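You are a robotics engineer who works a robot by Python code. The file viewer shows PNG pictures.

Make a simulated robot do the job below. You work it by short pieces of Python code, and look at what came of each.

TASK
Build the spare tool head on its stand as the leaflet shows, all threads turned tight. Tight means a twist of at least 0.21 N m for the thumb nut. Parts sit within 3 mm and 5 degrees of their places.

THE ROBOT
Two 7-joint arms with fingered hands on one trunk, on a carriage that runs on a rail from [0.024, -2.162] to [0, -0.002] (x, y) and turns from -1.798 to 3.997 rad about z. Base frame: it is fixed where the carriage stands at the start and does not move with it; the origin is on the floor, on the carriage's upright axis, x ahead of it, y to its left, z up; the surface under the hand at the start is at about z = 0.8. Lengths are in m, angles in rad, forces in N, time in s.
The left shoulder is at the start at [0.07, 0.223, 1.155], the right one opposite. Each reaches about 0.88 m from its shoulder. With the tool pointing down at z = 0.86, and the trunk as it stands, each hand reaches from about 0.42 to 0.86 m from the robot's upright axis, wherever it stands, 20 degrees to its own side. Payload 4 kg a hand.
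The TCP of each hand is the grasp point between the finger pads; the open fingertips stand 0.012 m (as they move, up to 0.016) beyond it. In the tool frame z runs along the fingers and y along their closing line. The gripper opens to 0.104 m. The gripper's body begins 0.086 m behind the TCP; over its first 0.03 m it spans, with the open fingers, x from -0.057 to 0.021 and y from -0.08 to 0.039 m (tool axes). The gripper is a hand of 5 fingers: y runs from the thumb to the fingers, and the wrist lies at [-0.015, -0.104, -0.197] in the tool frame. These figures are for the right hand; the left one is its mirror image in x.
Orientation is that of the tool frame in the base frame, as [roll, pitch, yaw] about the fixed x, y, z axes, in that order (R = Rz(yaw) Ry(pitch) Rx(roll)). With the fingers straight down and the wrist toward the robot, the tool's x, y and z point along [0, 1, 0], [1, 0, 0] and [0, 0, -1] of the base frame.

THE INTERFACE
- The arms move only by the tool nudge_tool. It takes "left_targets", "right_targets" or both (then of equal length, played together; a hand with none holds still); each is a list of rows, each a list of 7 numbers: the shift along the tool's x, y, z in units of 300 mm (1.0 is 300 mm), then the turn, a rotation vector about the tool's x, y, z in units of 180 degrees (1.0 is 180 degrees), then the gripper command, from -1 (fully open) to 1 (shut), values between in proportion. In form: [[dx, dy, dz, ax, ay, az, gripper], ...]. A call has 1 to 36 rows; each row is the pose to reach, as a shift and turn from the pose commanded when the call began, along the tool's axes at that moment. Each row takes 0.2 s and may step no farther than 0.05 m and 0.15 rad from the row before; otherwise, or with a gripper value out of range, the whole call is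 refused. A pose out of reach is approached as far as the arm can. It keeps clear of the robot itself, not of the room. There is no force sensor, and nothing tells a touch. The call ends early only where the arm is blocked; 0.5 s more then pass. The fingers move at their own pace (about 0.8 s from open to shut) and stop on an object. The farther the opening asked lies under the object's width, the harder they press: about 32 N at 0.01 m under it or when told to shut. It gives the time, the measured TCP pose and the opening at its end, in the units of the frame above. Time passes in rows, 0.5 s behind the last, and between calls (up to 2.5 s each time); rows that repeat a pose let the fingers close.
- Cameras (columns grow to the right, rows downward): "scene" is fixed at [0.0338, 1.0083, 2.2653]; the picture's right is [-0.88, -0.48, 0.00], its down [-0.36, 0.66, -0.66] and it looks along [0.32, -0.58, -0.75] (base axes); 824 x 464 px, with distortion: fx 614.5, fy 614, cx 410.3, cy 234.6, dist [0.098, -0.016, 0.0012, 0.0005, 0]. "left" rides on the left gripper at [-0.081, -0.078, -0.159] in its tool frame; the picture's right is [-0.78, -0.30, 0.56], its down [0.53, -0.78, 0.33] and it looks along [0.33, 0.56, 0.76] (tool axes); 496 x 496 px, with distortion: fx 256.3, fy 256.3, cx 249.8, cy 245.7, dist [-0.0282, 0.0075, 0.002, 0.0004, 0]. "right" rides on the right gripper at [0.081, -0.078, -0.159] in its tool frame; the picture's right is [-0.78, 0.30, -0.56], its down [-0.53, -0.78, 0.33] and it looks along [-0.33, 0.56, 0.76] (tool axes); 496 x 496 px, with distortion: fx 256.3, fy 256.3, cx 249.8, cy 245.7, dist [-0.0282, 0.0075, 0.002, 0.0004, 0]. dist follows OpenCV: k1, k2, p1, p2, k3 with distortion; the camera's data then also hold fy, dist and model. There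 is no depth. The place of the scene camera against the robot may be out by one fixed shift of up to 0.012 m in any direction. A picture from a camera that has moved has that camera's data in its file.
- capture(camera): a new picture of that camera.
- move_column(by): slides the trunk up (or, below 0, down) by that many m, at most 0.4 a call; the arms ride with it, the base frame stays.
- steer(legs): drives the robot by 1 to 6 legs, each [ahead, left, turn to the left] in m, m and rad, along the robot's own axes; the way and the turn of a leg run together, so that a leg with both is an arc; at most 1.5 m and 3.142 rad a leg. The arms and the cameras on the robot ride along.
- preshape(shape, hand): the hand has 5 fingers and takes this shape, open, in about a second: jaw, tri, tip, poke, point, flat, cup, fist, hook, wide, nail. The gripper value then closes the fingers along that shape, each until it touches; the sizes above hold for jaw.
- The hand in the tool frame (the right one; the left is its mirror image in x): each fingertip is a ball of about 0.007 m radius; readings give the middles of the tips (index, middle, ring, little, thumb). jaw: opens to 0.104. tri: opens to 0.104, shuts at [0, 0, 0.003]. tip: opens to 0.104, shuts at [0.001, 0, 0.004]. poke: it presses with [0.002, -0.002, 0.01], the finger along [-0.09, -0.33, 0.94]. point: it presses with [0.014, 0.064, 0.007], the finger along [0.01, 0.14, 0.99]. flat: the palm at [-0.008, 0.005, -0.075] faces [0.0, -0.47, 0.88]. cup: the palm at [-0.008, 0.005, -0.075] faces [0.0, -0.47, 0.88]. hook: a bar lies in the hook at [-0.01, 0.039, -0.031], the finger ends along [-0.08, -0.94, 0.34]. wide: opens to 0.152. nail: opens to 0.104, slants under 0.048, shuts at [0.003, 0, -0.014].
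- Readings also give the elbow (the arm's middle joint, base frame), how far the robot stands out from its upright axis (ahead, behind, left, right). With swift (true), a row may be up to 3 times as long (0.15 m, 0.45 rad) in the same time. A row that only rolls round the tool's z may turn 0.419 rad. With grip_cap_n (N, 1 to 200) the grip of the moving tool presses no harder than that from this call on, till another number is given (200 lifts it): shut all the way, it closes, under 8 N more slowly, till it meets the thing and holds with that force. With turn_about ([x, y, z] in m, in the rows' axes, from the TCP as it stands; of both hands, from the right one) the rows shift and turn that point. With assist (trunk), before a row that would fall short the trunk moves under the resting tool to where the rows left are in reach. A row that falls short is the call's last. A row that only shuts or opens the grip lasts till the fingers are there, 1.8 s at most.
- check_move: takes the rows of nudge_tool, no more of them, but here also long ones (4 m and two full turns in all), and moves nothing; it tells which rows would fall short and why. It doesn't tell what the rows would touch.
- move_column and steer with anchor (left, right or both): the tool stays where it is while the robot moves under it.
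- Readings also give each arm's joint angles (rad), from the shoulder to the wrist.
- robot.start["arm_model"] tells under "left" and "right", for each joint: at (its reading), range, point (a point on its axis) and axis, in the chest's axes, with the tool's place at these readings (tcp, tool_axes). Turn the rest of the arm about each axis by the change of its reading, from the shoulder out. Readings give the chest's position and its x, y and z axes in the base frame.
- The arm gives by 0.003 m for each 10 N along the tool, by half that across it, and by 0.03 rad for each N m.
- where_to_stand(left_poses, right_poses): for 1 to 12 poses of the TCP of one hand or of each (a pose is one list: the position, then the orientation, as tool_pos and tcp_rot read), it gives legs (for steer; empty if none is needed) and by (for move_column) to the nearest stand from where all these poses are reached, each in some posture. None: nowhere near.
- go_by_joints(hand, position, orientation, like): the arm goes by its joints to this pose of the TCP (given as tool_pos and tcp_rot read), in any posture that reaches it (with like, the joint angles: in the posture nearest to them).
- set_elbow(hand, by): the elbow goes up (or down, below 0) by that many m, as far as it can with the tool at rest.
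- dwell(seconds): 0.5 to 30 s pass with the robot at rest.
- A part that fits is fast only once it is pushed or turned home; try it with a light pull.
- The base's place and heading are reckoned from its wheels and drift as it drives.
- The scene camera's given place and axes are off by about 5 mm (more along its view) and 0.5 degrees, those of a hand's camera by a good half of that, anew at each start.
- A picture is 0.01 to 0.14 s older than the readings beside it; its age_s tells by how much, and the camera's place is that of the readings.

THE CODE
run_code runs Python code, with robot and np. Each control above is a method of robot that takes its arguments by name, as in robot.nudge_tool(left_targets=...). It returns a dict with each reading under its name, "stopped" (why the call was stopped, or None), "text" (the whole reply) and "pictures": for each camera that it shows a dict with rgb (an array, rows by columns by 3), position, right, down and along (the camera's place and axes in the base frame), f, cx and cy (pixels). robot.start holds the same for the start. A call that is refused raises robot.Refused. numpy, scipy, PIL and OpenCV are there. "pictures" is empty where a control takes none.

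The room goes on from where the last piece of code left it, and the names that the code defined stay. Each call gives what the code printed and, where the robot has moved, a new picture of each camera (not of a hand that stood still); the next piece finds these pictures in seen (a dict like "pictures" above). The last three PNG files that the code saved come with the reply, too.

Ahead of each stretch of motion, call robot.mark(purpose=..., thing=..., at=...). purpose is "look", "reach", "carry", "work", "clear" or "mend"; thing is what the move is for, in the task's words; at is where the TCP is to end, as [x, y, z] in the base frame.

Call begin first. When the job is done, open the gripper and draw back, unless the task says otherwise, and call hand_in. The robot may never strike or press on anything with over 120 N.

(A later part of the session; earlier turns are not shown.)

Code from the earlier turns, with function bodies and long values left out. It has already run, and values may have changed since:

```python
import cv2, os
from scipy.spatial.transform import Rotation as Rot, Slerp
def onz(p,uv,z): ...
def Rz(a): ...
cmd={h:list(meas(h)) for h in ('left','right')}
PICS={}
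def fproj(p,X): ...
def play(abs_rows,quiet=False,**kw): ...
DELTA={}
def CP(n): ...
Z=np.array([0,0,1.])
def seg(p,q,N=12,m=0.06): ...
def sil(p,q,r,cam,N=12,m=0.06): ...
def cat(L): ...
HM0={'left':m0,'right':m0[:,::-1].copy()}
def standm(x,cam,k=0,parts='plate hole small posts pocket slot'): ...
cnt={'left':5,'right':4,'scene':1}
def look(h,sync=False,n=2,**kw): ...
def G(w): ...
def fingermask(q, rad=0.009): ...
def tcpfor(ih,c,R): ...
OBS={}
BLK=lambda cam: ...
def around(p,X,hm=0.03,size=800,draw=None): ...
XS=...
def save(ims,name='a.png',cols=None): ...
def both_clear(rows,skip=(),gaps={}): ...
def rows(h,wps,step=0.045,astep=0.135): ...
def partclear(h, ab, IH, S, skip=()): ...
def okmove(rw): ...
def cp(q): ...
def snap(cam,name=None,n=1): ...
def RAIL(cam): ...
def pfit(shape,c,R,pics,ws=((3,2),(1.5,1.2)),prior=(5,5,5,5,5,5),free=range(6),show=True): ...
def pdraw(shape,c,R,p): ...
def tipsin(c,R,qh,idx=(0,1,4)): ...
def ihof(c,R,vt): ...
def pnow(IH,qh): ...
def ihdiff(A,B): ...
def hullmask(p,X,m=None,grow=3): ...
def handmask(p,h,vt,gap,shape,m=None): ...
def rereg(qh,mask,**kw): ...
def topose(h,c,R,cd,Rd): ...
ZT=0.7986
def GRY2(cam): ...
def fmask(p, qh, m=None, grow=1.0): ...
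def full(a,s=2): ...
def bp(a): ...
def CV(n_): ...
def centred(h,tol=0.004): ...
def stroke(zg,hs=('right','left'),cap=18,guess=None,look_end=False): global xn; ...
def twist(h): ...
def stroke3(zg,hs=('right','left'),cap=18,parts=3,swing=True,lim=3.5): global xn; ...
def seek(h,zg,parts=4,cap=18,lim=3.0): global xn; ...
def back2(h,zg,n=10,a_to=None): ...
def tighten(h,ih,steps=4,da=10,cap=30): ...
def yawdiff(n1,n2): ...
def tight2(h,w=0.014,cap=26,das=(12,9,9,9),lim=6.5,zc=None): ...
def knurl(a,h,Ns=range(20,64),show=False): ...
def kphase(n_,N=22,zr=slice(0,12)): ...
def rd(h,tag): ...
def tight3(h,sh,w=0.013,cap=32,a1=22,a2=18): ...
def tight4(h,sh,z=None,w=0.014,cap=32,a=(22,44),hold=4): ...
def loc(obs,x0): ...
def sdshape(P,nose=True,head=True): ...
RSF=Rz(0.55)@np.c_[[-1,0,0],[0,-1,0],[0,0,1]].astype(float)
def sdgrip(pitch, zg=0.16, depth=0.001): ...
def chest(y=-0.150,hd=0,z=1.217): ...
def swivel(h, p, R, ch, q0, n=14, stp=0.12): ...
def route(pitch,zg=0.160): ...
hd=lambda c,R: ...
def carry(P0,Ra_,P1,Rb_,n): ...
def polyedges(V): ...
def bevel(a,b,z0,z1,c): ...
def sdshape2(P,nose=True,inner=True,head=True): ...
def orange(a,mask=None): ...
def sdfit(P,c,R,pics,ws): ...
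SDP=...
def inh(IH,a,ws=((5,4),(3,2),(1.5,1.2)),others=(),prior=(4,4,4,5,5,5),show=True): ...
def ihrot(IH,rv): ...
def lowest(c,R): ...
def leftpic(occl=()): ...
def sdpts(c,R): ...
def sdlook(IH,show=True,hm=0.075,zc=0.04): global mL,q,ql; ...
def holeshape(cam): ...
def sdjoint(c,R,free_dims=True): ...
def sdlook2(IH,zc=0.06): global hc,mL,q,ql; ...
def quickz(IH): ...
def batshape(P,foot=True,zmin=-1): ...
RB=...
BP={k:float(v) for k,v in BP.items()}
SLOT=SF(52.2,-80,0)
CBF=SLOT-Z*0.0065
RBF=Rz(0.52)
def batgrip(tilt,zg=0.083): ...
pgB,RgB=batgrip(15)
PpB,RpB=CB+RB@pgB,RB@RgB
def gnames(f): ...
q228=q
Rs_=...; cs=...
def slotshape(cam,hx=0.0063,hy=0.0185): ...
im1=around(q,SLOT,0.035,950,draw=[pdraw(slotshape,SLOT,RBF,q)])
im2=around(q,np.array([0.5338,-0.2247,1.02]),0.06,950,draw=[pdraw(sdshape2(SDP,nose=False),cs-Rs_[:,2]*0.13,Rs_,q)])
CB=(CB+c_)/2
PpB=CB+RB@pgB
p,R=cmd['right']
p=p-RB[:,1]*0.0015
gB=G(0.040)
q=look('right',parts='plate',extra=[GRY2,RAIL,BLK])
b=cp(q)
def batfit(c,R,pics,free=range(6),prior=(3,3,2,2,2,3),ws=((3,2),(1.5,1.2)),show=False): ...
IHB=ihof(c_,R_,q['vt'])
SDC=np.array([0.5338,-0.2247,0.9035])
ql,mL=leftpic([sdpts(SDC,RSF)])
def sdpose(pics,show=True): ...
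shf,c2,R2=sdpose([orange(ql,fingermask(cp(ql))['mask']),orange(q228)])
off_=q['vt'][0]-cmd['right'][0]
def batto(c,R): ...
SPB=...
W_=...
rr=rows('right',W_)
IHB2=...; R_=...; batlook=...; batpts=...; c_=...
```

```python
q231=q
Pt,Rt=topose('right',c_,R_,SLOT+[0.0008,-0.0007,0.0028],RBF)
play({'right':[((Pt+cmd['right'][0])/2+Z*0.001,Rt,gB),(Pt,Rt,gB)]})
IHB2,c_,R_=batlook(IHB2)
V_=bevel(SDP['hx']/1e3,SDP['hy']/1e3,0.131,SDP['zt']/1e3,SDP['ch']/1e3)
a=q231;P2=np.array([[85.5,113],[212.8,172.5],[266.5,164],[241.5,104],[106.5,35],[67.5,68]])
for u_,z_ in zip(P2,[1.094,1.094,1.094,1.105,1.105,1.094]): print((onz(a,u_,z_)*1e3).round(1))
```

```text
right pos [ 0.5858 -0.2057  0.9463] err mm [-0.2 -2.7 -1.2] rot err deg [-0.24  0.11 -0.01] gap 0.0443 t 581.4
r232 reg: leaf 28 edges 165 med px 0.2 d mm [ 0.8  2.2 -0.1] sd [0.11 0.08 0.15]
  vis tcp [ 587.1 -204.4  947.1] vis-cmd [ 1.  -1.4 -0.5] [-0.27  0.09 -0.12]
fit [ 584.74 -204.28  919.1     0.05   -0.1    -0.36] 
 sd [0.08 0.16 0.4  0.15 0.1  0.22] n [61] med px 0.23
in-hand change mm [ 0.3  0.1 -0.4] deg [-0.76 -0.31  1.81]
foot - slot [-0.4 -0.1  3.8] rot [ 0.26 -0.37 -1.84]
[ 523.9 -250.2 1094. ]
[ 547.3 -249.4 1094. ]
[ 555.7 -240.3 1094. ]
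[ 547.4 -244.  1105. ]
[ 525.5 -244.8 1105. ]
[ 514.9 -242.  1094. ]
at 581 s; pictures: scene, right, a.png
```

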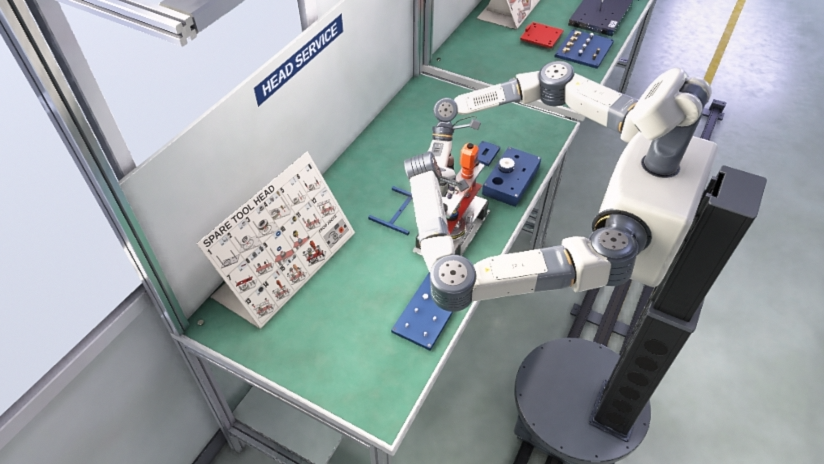

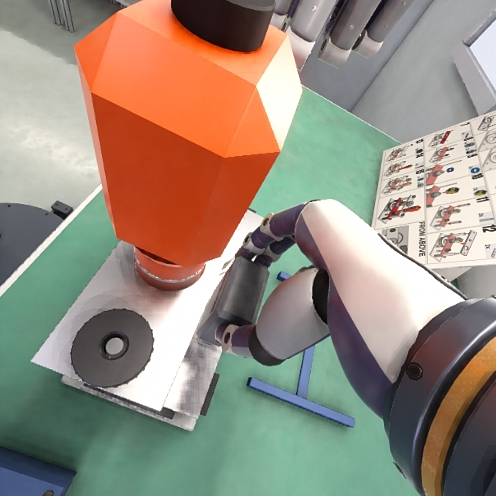

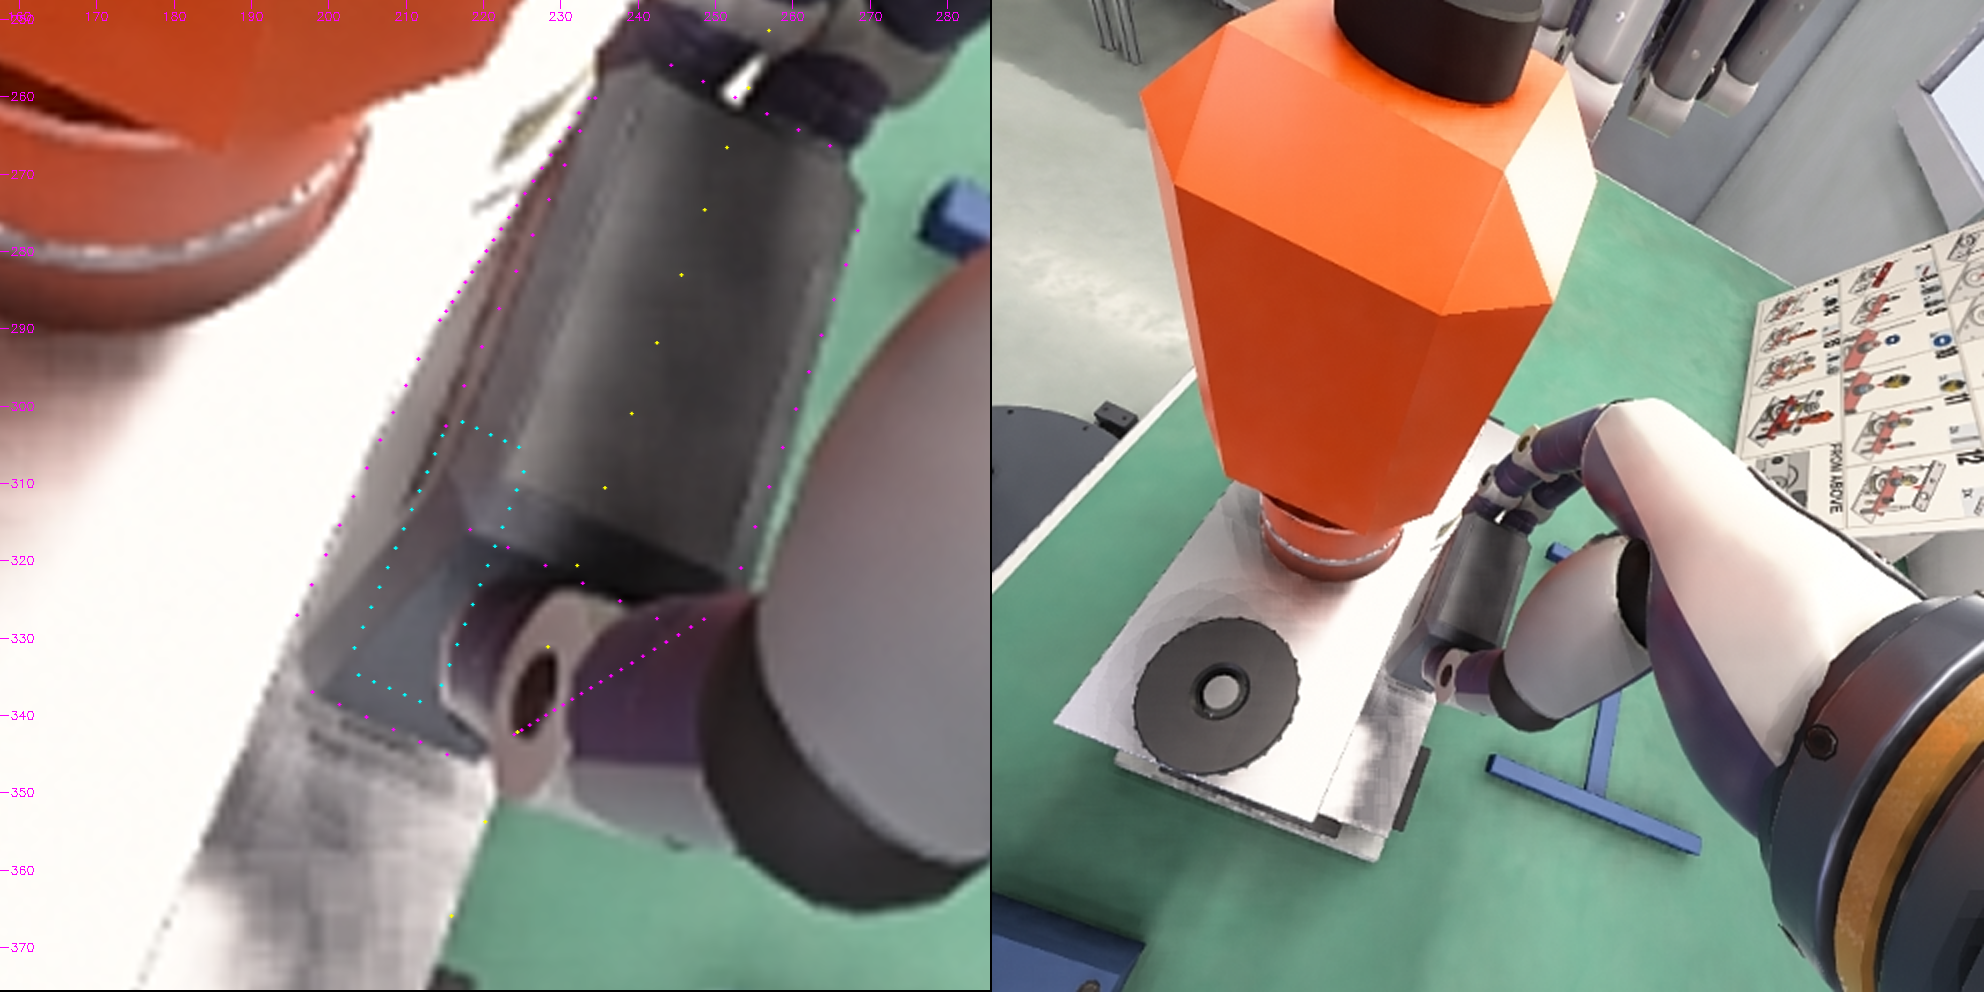

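```python
GBOX=np.array([[0.5334+sx*0.0272,-0.1683+sy*0.121,z_] for sx in(1,-1) for sy in(1,-1) for z_ in(0.988,0.9952)])
def batfit2(a,IH):
    b=cp(a);b['mask']=hullmask(a,GBOX,fmask(a,a),2)
    c,R=batfit(*pnow(IH,a),[b],prior=(0.7,0.7,0.3,0.7,0.7,1),ws=((1.5,),(1.2,)));IHn=ihof(c,R,a['vt']);ihdiff(IH,IHn)
    print('foot - slot',((c-SLOT)*1e3).round(1),'rot',np.degrees(Rot.from_matrix(R@RBF.T).as_rotvec()).round(2));return IHn,c,R
c,R=pnow(IHB,q);print('rigid',((c-SLOT)*1e3).round(1),np.degrees(Rot.from_matrix(R@RBF.T).as_rotvec()).round(2))
IHB2,c_,R_=batfit2(q,IHB)
save([around(CV('r230'),pnow(IHB,CV('r230'))[0]+Z*0.06,0.045,950,draw=[pdraw(batshape(BP),*pnow(IHB,CV('r230')),CV('r230'))]),around(q,c_+Z*0.06,0.045,950,draw=[pdraw(batshape(BP),c_,R_,q)])],'a.png')
```

```text
rigid [-0.6  0.4  3.2] [0.08 0.28 1.01]
in-hand change mm [-1.2 -0.6 -0.4] deg [-0.05 -0.91  0.86]
foot - slot [ 0.6 -0.2  3.4] rot [-0.08 -0.63  0.17]
at 581 s; pictures: a.png
```

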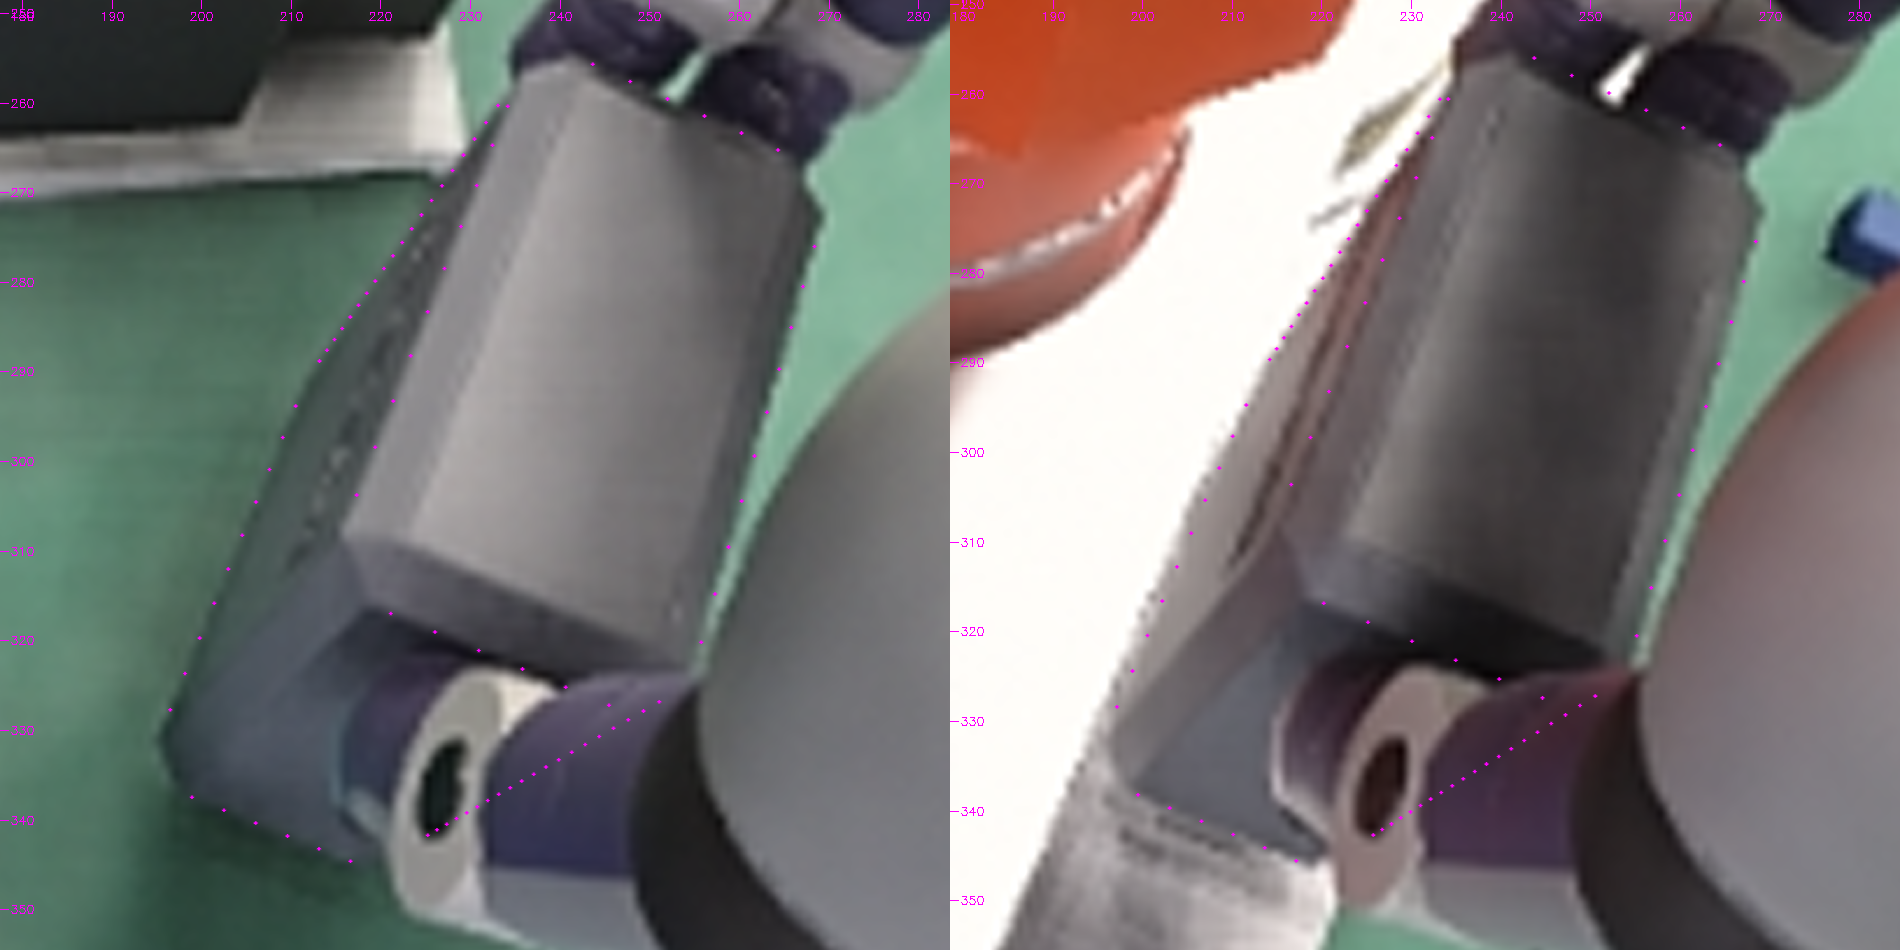

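```python
Pt,Rt=cmd['right'][0].copy(),cmd['right'][1].copy();Pt=Pt+[0,-0.0005,0]
robot.mark(purpose='work',thing='battery: into its slot',at=list(Pt-Z*0.012))
play({'right':[(Pt-Z*d_,Rt,gB) for d_ in(0.002,0.004,0.006,0.008)]},quiet=True);rd('right','down 8')
def batlook2(IH,show=True):
    global q
    cnt['right']+=1;n_='r%d'%cnt['right'];snap('right',n_,3);a=CV(n_);c,R=pnow(IH,a)
    m=hullmask(a,batpts(c,R),fingermask(cp(a))['mask']);m=hullmask(a,sdpts(SDC,RSF),m);m=handmask(a,'left',ql['vt'],0.04,'tri',m)
    q=rereg(a,m,parts='plate',extra=[GRY2,RAIL,BLK],sr=0.08);IHn,c,R=batfit2(q,IH)
    if show: save([around(q,SLOT+Z*0.03,0.06,990,draw=[pdraw(batshape(BP),c,R,q)])],'a.png')
    return IHn,c,R
IHB3,c_,R_=batlook2(IHB2)
```

```text
down 8 t 582.7 err [-1.9 -1.   3. ] rot [-0.06  0.06 -0.11] gap 0.0449 twist -0.5 [[9.3, 29.9, 4.2], [-9.0, 30.4, 4.2], [0.6, -30.8, 2.8]] [1.513, 0.386, -1.773, 1.047, 2.344, -1.203, -1.051]
r233 reg: leaf 27 edges 173 med px 0.16 d mm [0.2 1.6 0.7] sd [0.11 0.08 0.14]
  vis tcp [ 586.  -204.   943.7] vis-cmd [-0.1 -0.5  4.2] [-0.18 -0.01 -0.15]
in-hand change mm [-0.4 -0.4 -0.3] deg [ 0.21 -0.4   0.43]
foot - slot [0.1 0.  0.3] rot [-0.3  -1.13 -0.22]
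at 583 s; pictures: scene, right, a.png
```

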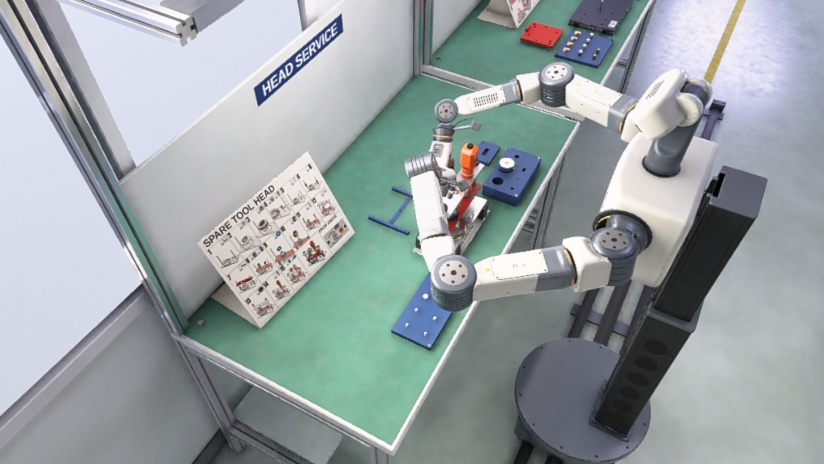

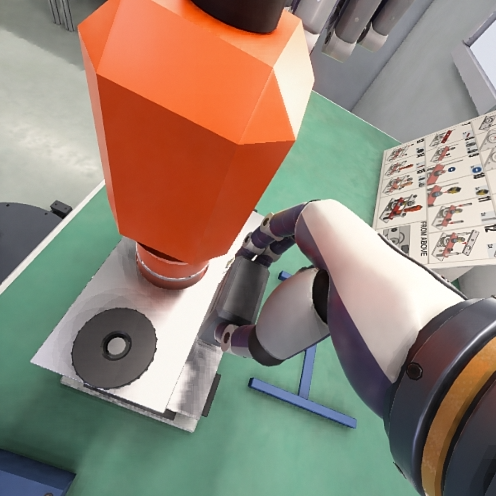

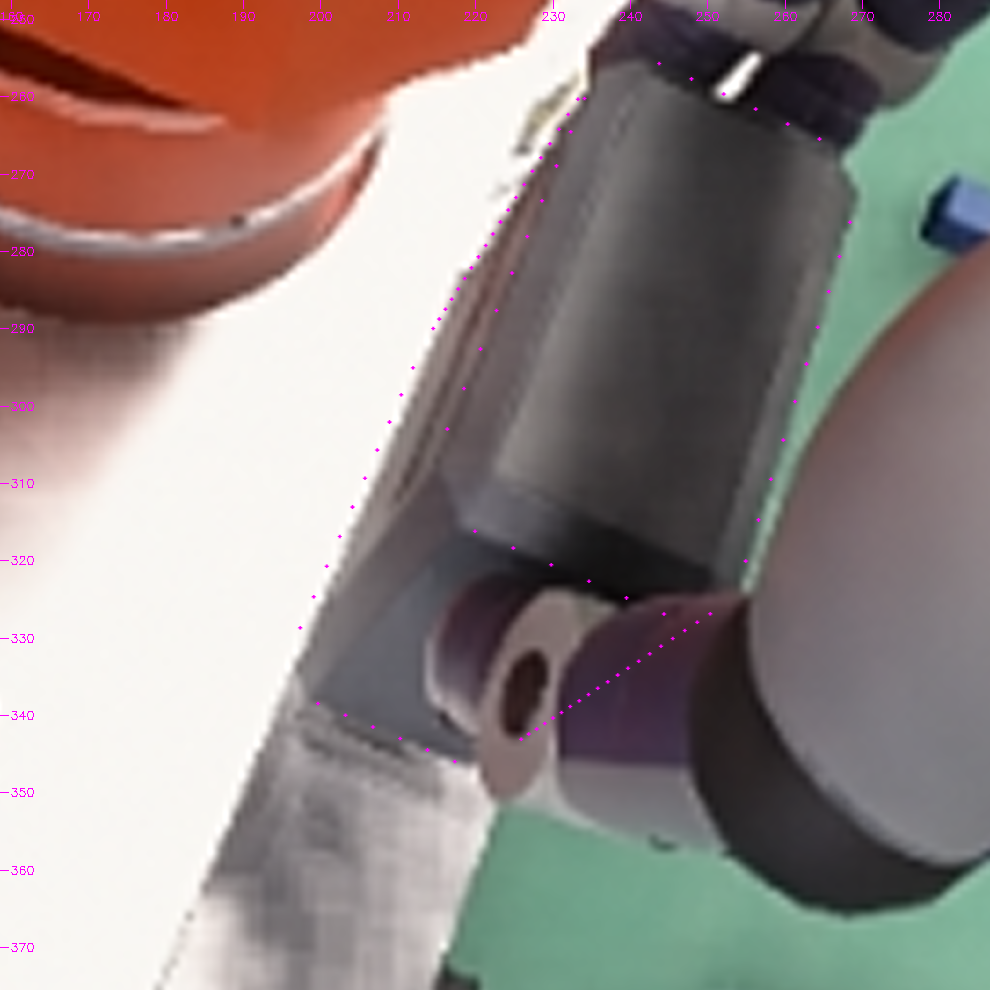

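```python
CB0=np.array([0.58914,-0.35841,ZT]);ims=[]
def foot(fx,fy): return lambda cam:[seg([-fx,-fy,0],[-fx,fy,0],10,0),seg([-fx,fy,0],[-fx,fy,0.0065],3,0),seg([-fx,-fy,0],[-fx,-fy,0.0065],3,0)]
L_=[]
for n_ in PICS:
    if n_[0] not in 'lr' or n_ not in DELTA or 'hand' not in PICS[n_]: continue
    if n_[0]=='r' and int(n_[1:])>228: continue
    a=CP(n_);d_=RB.T@(a['position']-CB0);uv=fproj(a,CB0[None])[0]
    if (CB0-a['position'])@a['along']<0.05 or uv.min()<10 or uv.max()>485 or HM0[a['hand']][int(uv[1]),int(uv[0])]: continue
    L_.append((round(d_[2]/abs(d_[0]),2),n_,(d_*1e3).round().tolist()))
print(sorted(L_)[:14])
for _,n_,_ in sorted(L_)[:8]:
    a=CP(n_);a['rgb']=np.clip(np.array(a['rgb']).astype(float)*2.2,0,255).astype('uint8');im=np.array(around(a,CB0,0.035,490,draw=[pdraw(foot(0.0054,0.0175),CB0,RB,a)])).copy();cv2.putText(im,n_,(10,480),0,1,(255,255,0),2);ims.append(im)
save(ims,'a.png',cols=4)
```

```text
[(np.float64(0.34), 'l69', [-538.0, 381.0, 181.0]), (np.float64(0.34), 'l70', [-537.0, 380.0, 181.0]), (np.float64(0.38), 'l23', [-408.0, 177.0, 156.0]), (np.float64(0.38), 'l24', [-408.0, 177.0, 156.0]), (np.float64(0.38), 'l25', [-408.0, 176.0, 156.0]), (np.float64(0.38), 'l26', [-408.0, 177.0, 155.0]), (np.float64(0.38), 'l27', [-408.0, 177.0, 156.0]), (np.float64(0.38), 'l28', [-408.0, 176.0, 156.0]), (np.float64(0.38), 'l29', [-408.0, 176.0, 156.0]), (np.float64(0.38), 'l30', [-409.0, 177.0, 156.0]), (np.float64(0.38), 'l31', [-409.0, 176.0, 157.0]), (np.float64(0.38), 'l32', [-408.0, 177.0, 156.0]), (np.float64(0.38), 'l33', [-410.0, 176.0, 157.0]), (np.float64(0.38), 'l34', [-408.0, 176.0, 156.0])]
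at 583 s; pictures: a.png
```

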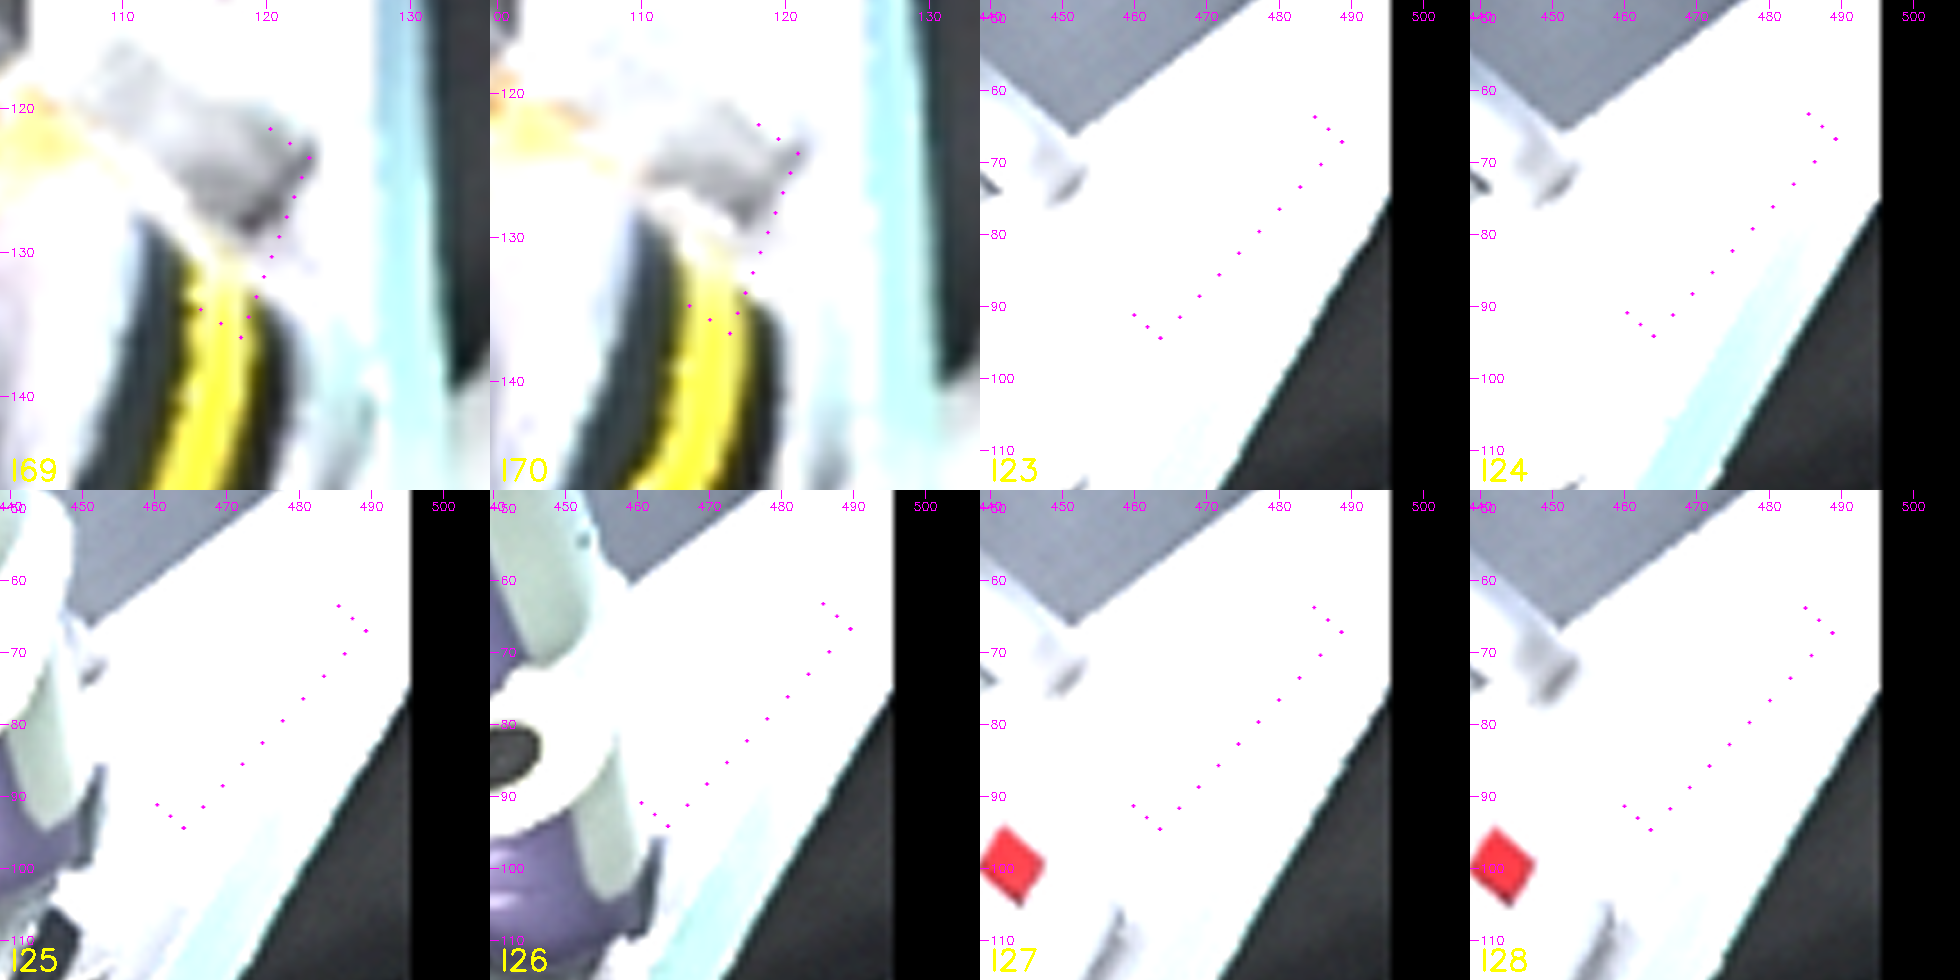

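```python
Lr=[x_ for x_ in sorted(L_) if x_[1][0]=='r'];print(Lr[:14]);ims=[]
for _,n_,_ in Lr[:16:4]:
    a=CP(n_);a['rgb']=np.clip(np.array(a['rgb']).astype(float)*2.2,0,255).astype('uint8');im=np.array(around(a,CB0+Z*0.004,0.032,900,draw=[pdraw(foot(0.0054,0.0175),CB0,RB,a)])).copy();cv2.putText(im,n_,(10,880),0,1,(255,255,0),2);ims.append(im)
save(ims,'a.png',cols=2)
```

```text
[(np.float64(0.66), 'r48', [-338.0, 166.0, 222.0]), (np.float64(0.66), 'r49', [-338.0, 167.0, 223.0]), (np.float64(0.75), 'r24', [-247.0, -31.0, 185.0]), (np.float64(0.75), 'r25', [-247.0, -30.0, 186.0]), (np.float64(0.79), 'r47', [-339.0, 167.0, 268.0]), (np.float64(0.84), 'r33', [-283.0, 123.0, 239.0]), (np.float64(0.91), 'r26', [-246.0, -29.0, 224.0]), (np.float64(0.94), 'r45', [-252.0, 153.0, 238.0]), (np.float64(0.98), 'r39', [-223.0, -72.0, 218.0]), (np.float64(0.98), 'r40', [-223.0, -73.0, 219.0]), (np.float64(1.02), 'r23', [-249.0, -25.0, 255.0]), (np.float64(1.02), 'r36', [-248.0, 161.0, 254.0]), (np.float64(1.06), 'r44', [-252.0, 153.0, 268.0]), (np.float64(1.07), 'r79', [-273.0, 137.0, 292.0])]
at 583 s; pictures: a.png
```

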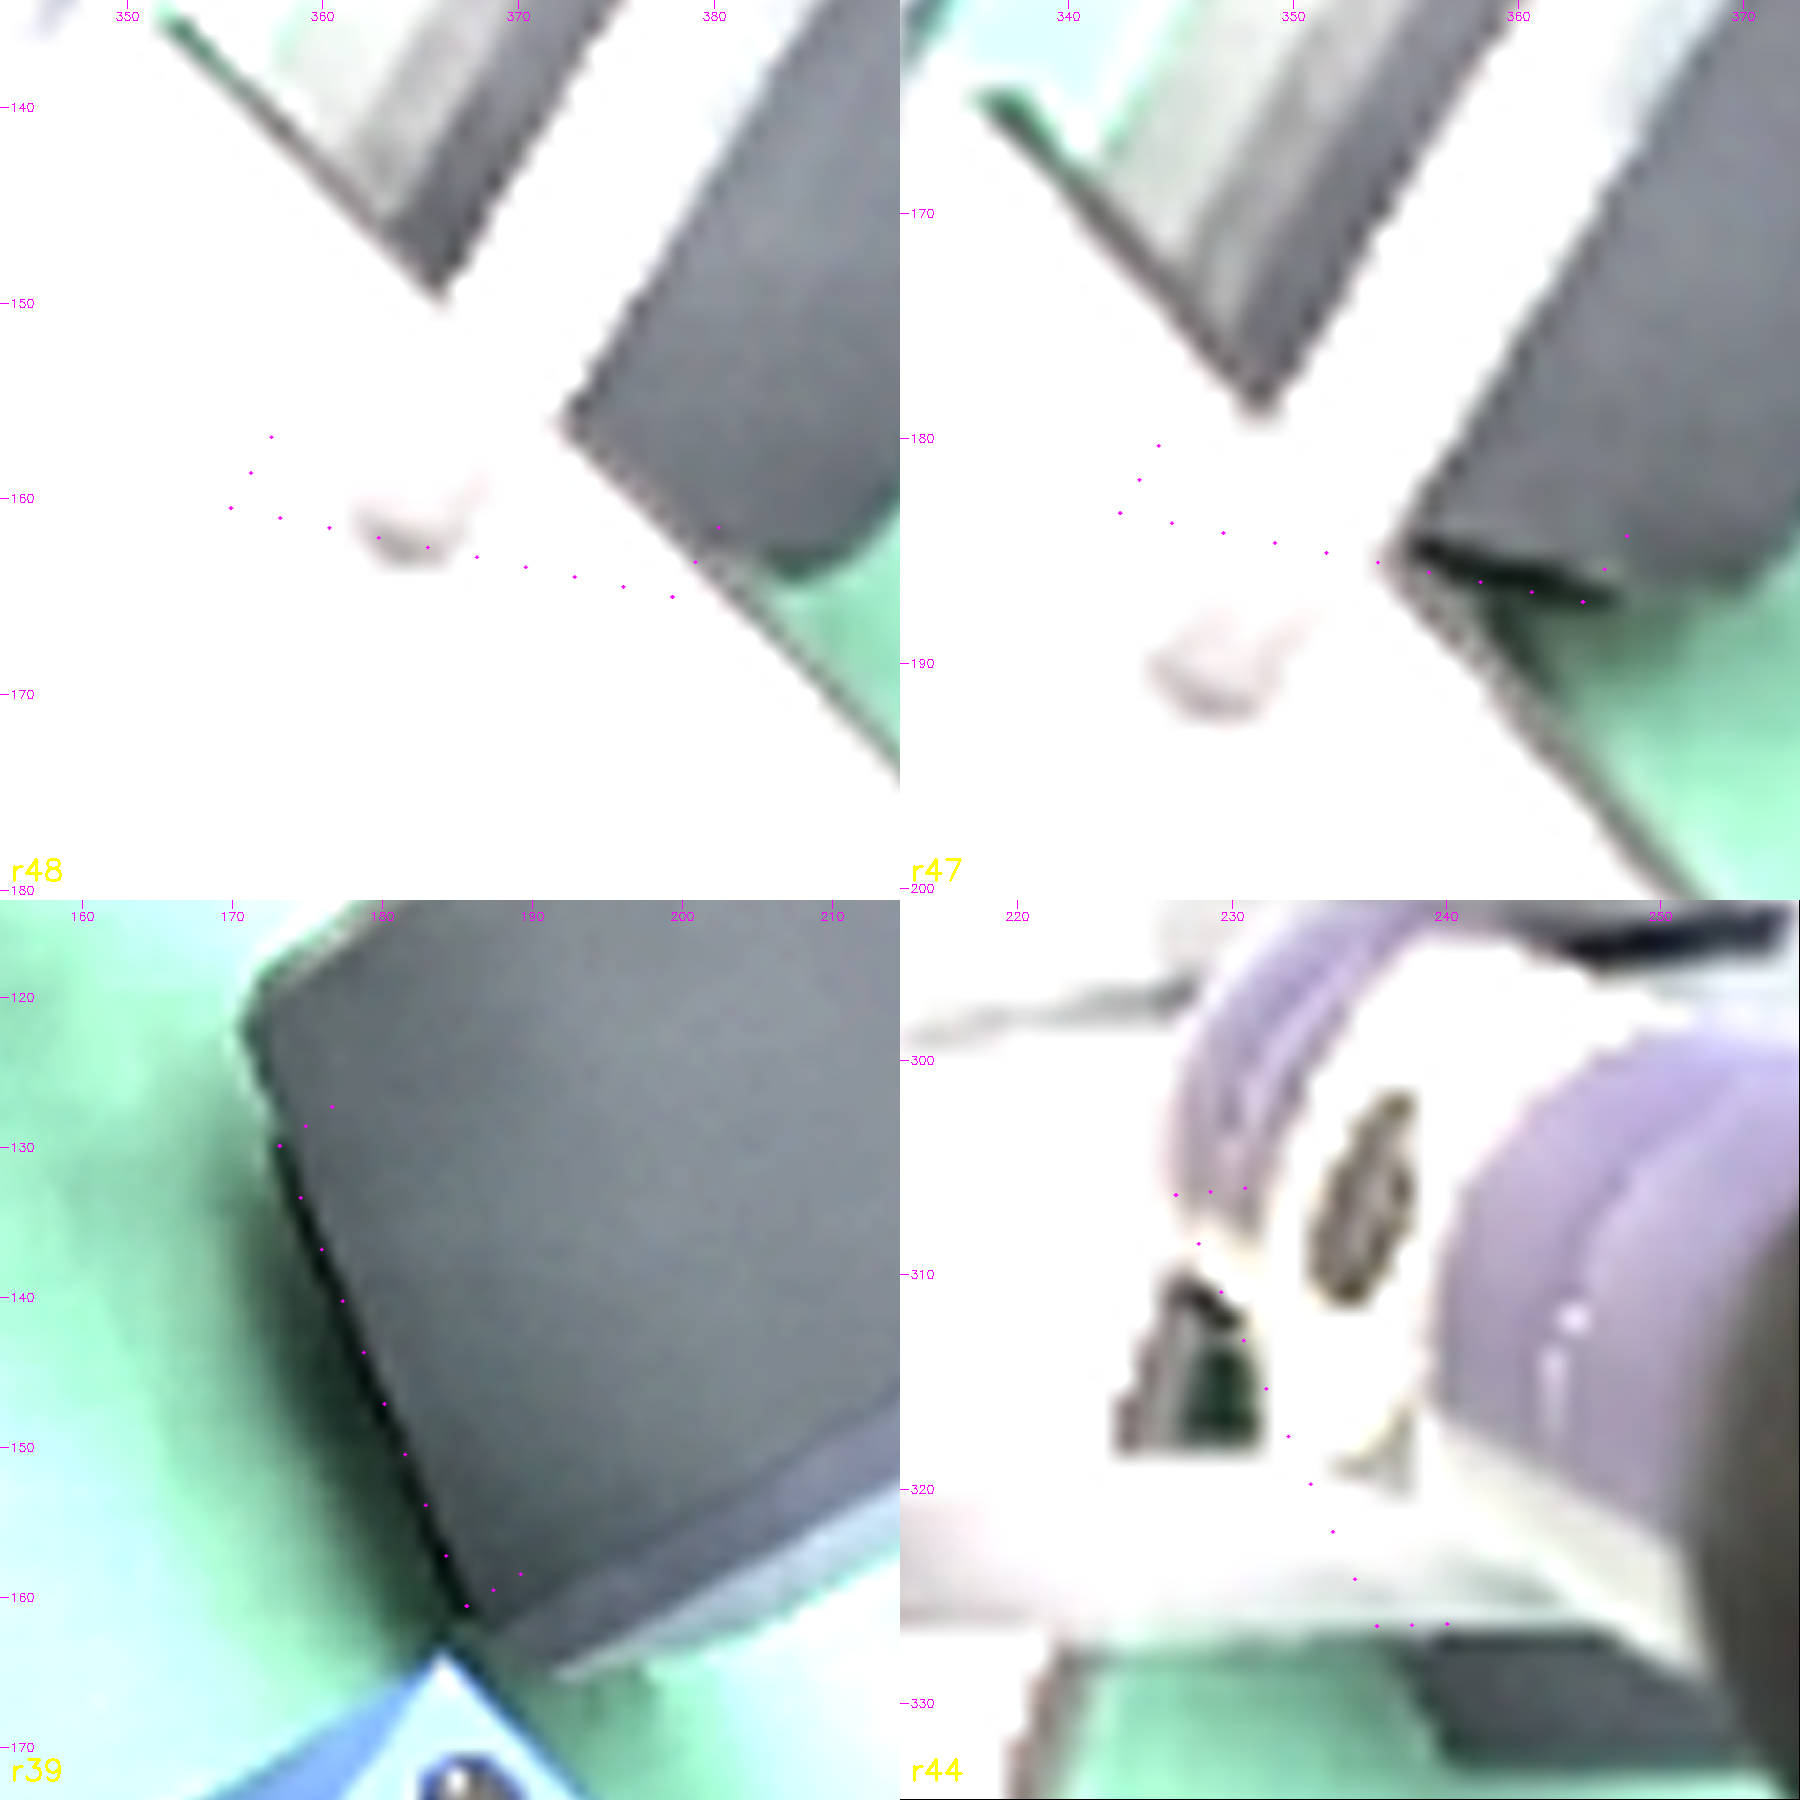

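```python
gB=G(0.034);Pt2=Pt+[0.0015,0,0]
play({'right':[(Pt2-Z*d_,Rt,gB) for d_ in(0.008,0.008,0.010,0.0125,0.015)]},grip_cap_n=34,quiet=True);rd('right','down 15')
IHB3,c_,R_=batlook2(IHB3)
```

```text
down 15 t 584.2 err [-0.9 -0.8  8.3] rot [-0.06 -0.06 -0.23] gap 0.0418 twist -0.0 [[9.0, 29.0, 4.4], [-8.2, 29.5, 4.2], [0.4, -31.7, 3.1]] [1.503, 0.375, -1.766, 1.025, 2.34, -1.21, -1.059]
r234 reg: leaf 27 edges 161 med px 0.21 d mm [0.6 1.4 0. ] sd [0.12 0.08 0.14]
  vis tcp [ 588.5 -203.7  940.9] vis-cmd [ 0.9 -0.2  8.3] [-0.18 -0.03 -0.26]
in-hand change mm [ 2.3 -0.3 -0. ] deg [-0.    1.31 -0.1 ]
foot - slot [ 0.5 -0.  -2. ] rot [-0.3   0.15 -0.23]
at 584 s; pictures: scene, a.png
```

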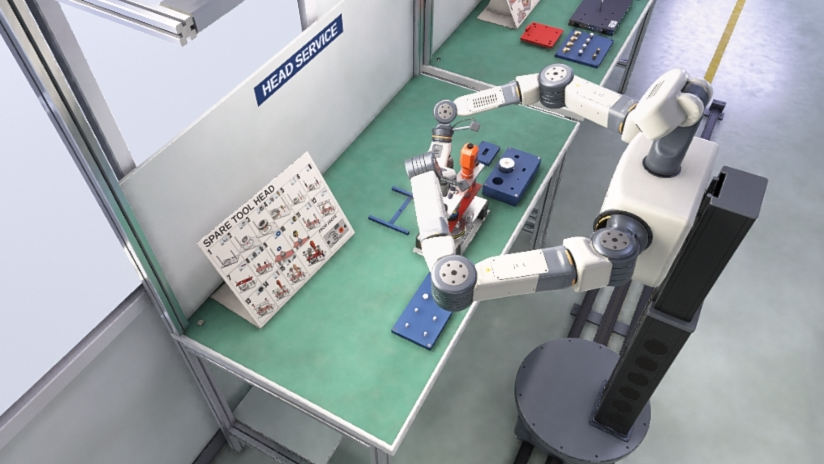

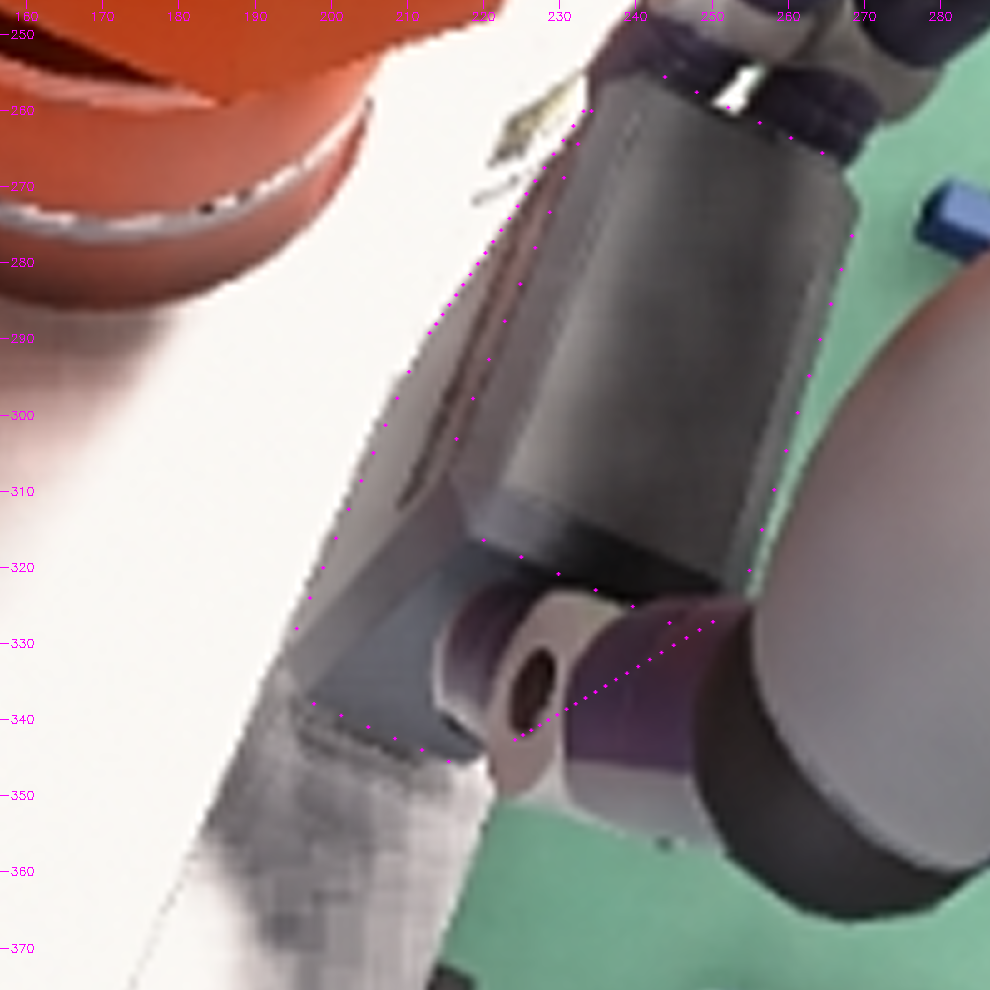

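```python
play({'right':[(Pt2-Z*d_,Rt,gB) for d_ in(0.018,0.021,0.024)]},quiet=True);rd('right','down 24')
def batfit2(a,IH):
    b=cp(a);b['mask']=hullmask(a,GBOX,fmask(a,a),2)
    c,R=batfit(*pnow(IH,a),[b],prior=(1,1,2,1,1,1),ws=((3,),(2,),(1.2,)));IHn=ihof(c,R,a['vt']);ihdiff(IH,IHn)
    print('foot - slot',((c-SLOT)*1e3).round(1),'rot',np.degrees(Rot.from_matrix(R@RBF.T).as_rotvec()).round(2));return IHn,c,R
IHB4,c_,R_=batlook2(IHB3)
```

```text
down 24 t 585.2 err [-0.4 -0.5 13.6] rot [ 0.17 -0.11 -0.11] gap 0.042 twist -0.5 [[8.4, 29.0, 2.7], [-8.7, 29.4, 2.5], [0.4, -31.7, 3.1]] [1.491, 0.372, -1.761, 1.016, 2.335, -1.206, -1.066]
r235 reg: leaf 26 edges 169 med px 0.23 d mm [0.6 1.  0.8] sd [0.11 0.05 0.15]
  vis tcp [ 587.8 -203.3  936.6] vis-cmd [ 0.3  0.2 13.1] [-0.07 -0.12 -0.26]
in-hand change mm [-0.3 -0.4 -1.7] deg [-0.2  -0.57 -0.03]
foot - slot [ 0.7  0.1 -4.6] rot [ 0.03 -0.49 -0.25]
at 585 s; pictures: scene, right, a.png
```

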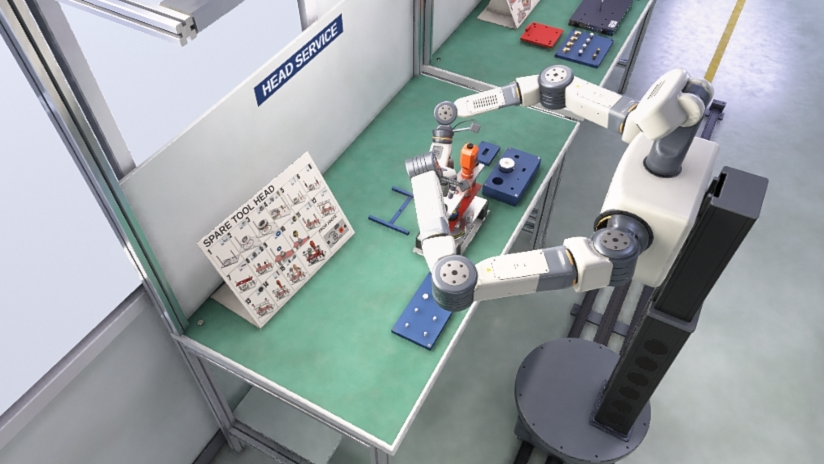

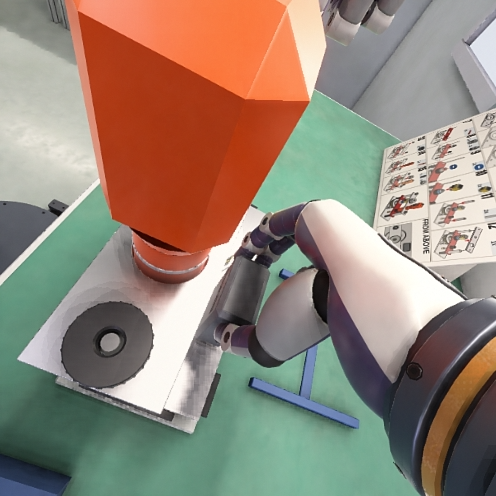

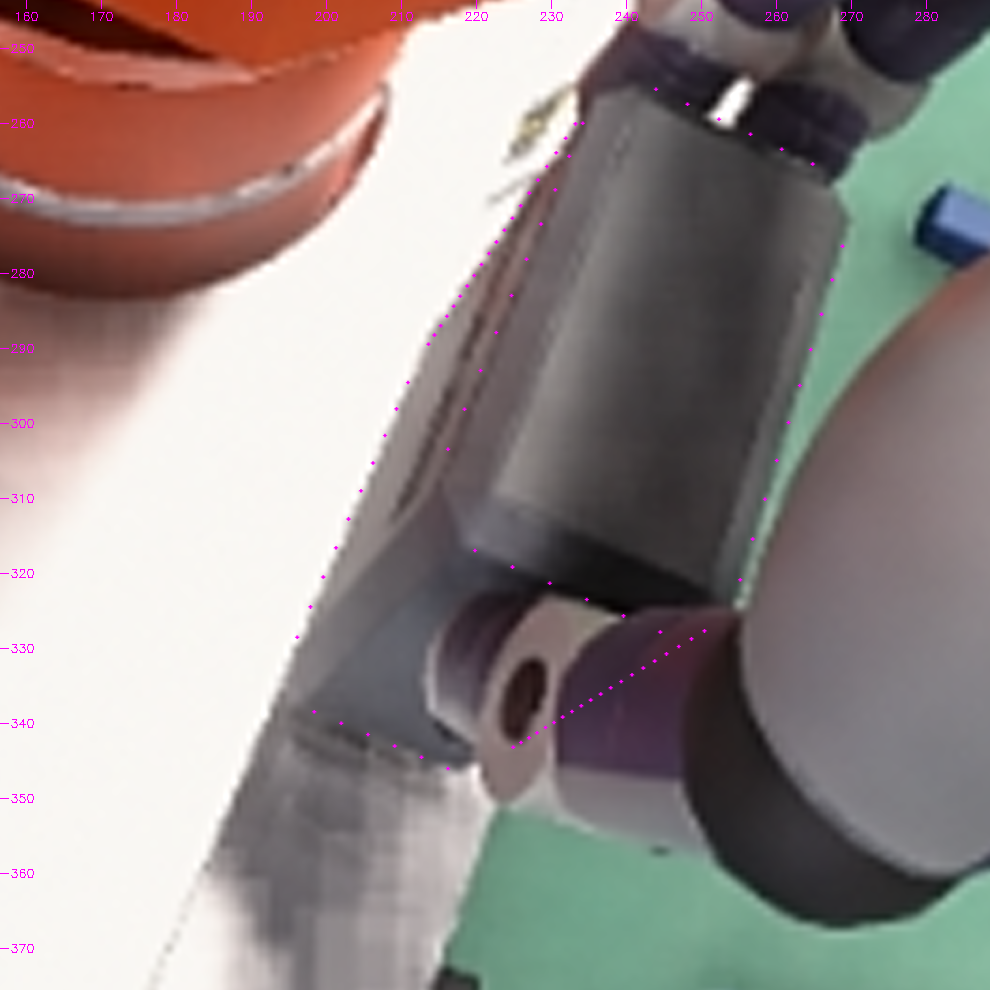

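```python
play({'right':[(Pt2-Z*d_,Rt,gB) for d_ in(0.027,0.0295)]},quiet=True);rd('right','down 29.5')
IHB5,c_,R_=batlook2(IHB4,False)
play({'right':[(Pt2-Z*d_,Rt,gB) for d_ in(0.022,0.014,0.0105)]},quiet=True);rd('right','ease')
IHB6,c_,R_=batlook2(IHB5)
```

```text
down 29.5 t 585.9 err [ 0.7 -0.3 17.1] rot [ 0.11 -0.11  0.07] gap 0.0423 twist -1.4 [[10.1, 29.3, 3.8], [-8.7, 29.4, 2.5], [2.1, -32.4, 2.8]] [1.487, 0.367, -1.758, 1.004, 2.334, -1.211, -1.075]
r236 reg: leaf 26 edges 161 med px 0.18 d mm [ 1.   1.3 -0.8] sd [0.11 0.09 0.14]
  vis tcp [ 588.5 -203.4  935.8] vis-cmd [ 0.9  0.1 17.8] [ 0.01 -0.25 -0.07]
in-hand change mm [ 1.3 -0.4 -0.4] deg [-0.05  0.27  0.34]
foot - slot [ 0.4 -0.3 -4.7] rot [ 0.06 -0.35 -0.4 ]
ease t 586.9 err [-1.9 -0.6  0.8] rot [-0.24  0.17  0.11] gap 0.0411 twist -0.3 [[9.3, 29.2, 3.6], [-8.0, 29.5, 3.6], [0.9, -32.6, 2.8]] [1.51, 0.377, -1.784, 1.03, 2.354, -1.203, -1.065]
r237 reg: leaf 27 edges 166 med px 0.19 d mm [1.1 2.2 0.7] sd [0.11 0.05 0.15]
  vis tcp [ 588.2 -203.7  938.1] vis-cmd [ 0.6 -0.2  1.1] [-0.33  0.12 -0.11]
in-hand change mm [-1.6  1.1  1.9] deg [-0.07 -0.38 -0.36]
foot - slot [ 0.5 -0.  -4.7] rot [-0.11 -0.37 -0.11]
at 587 s; pictures: scene, a.png
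```

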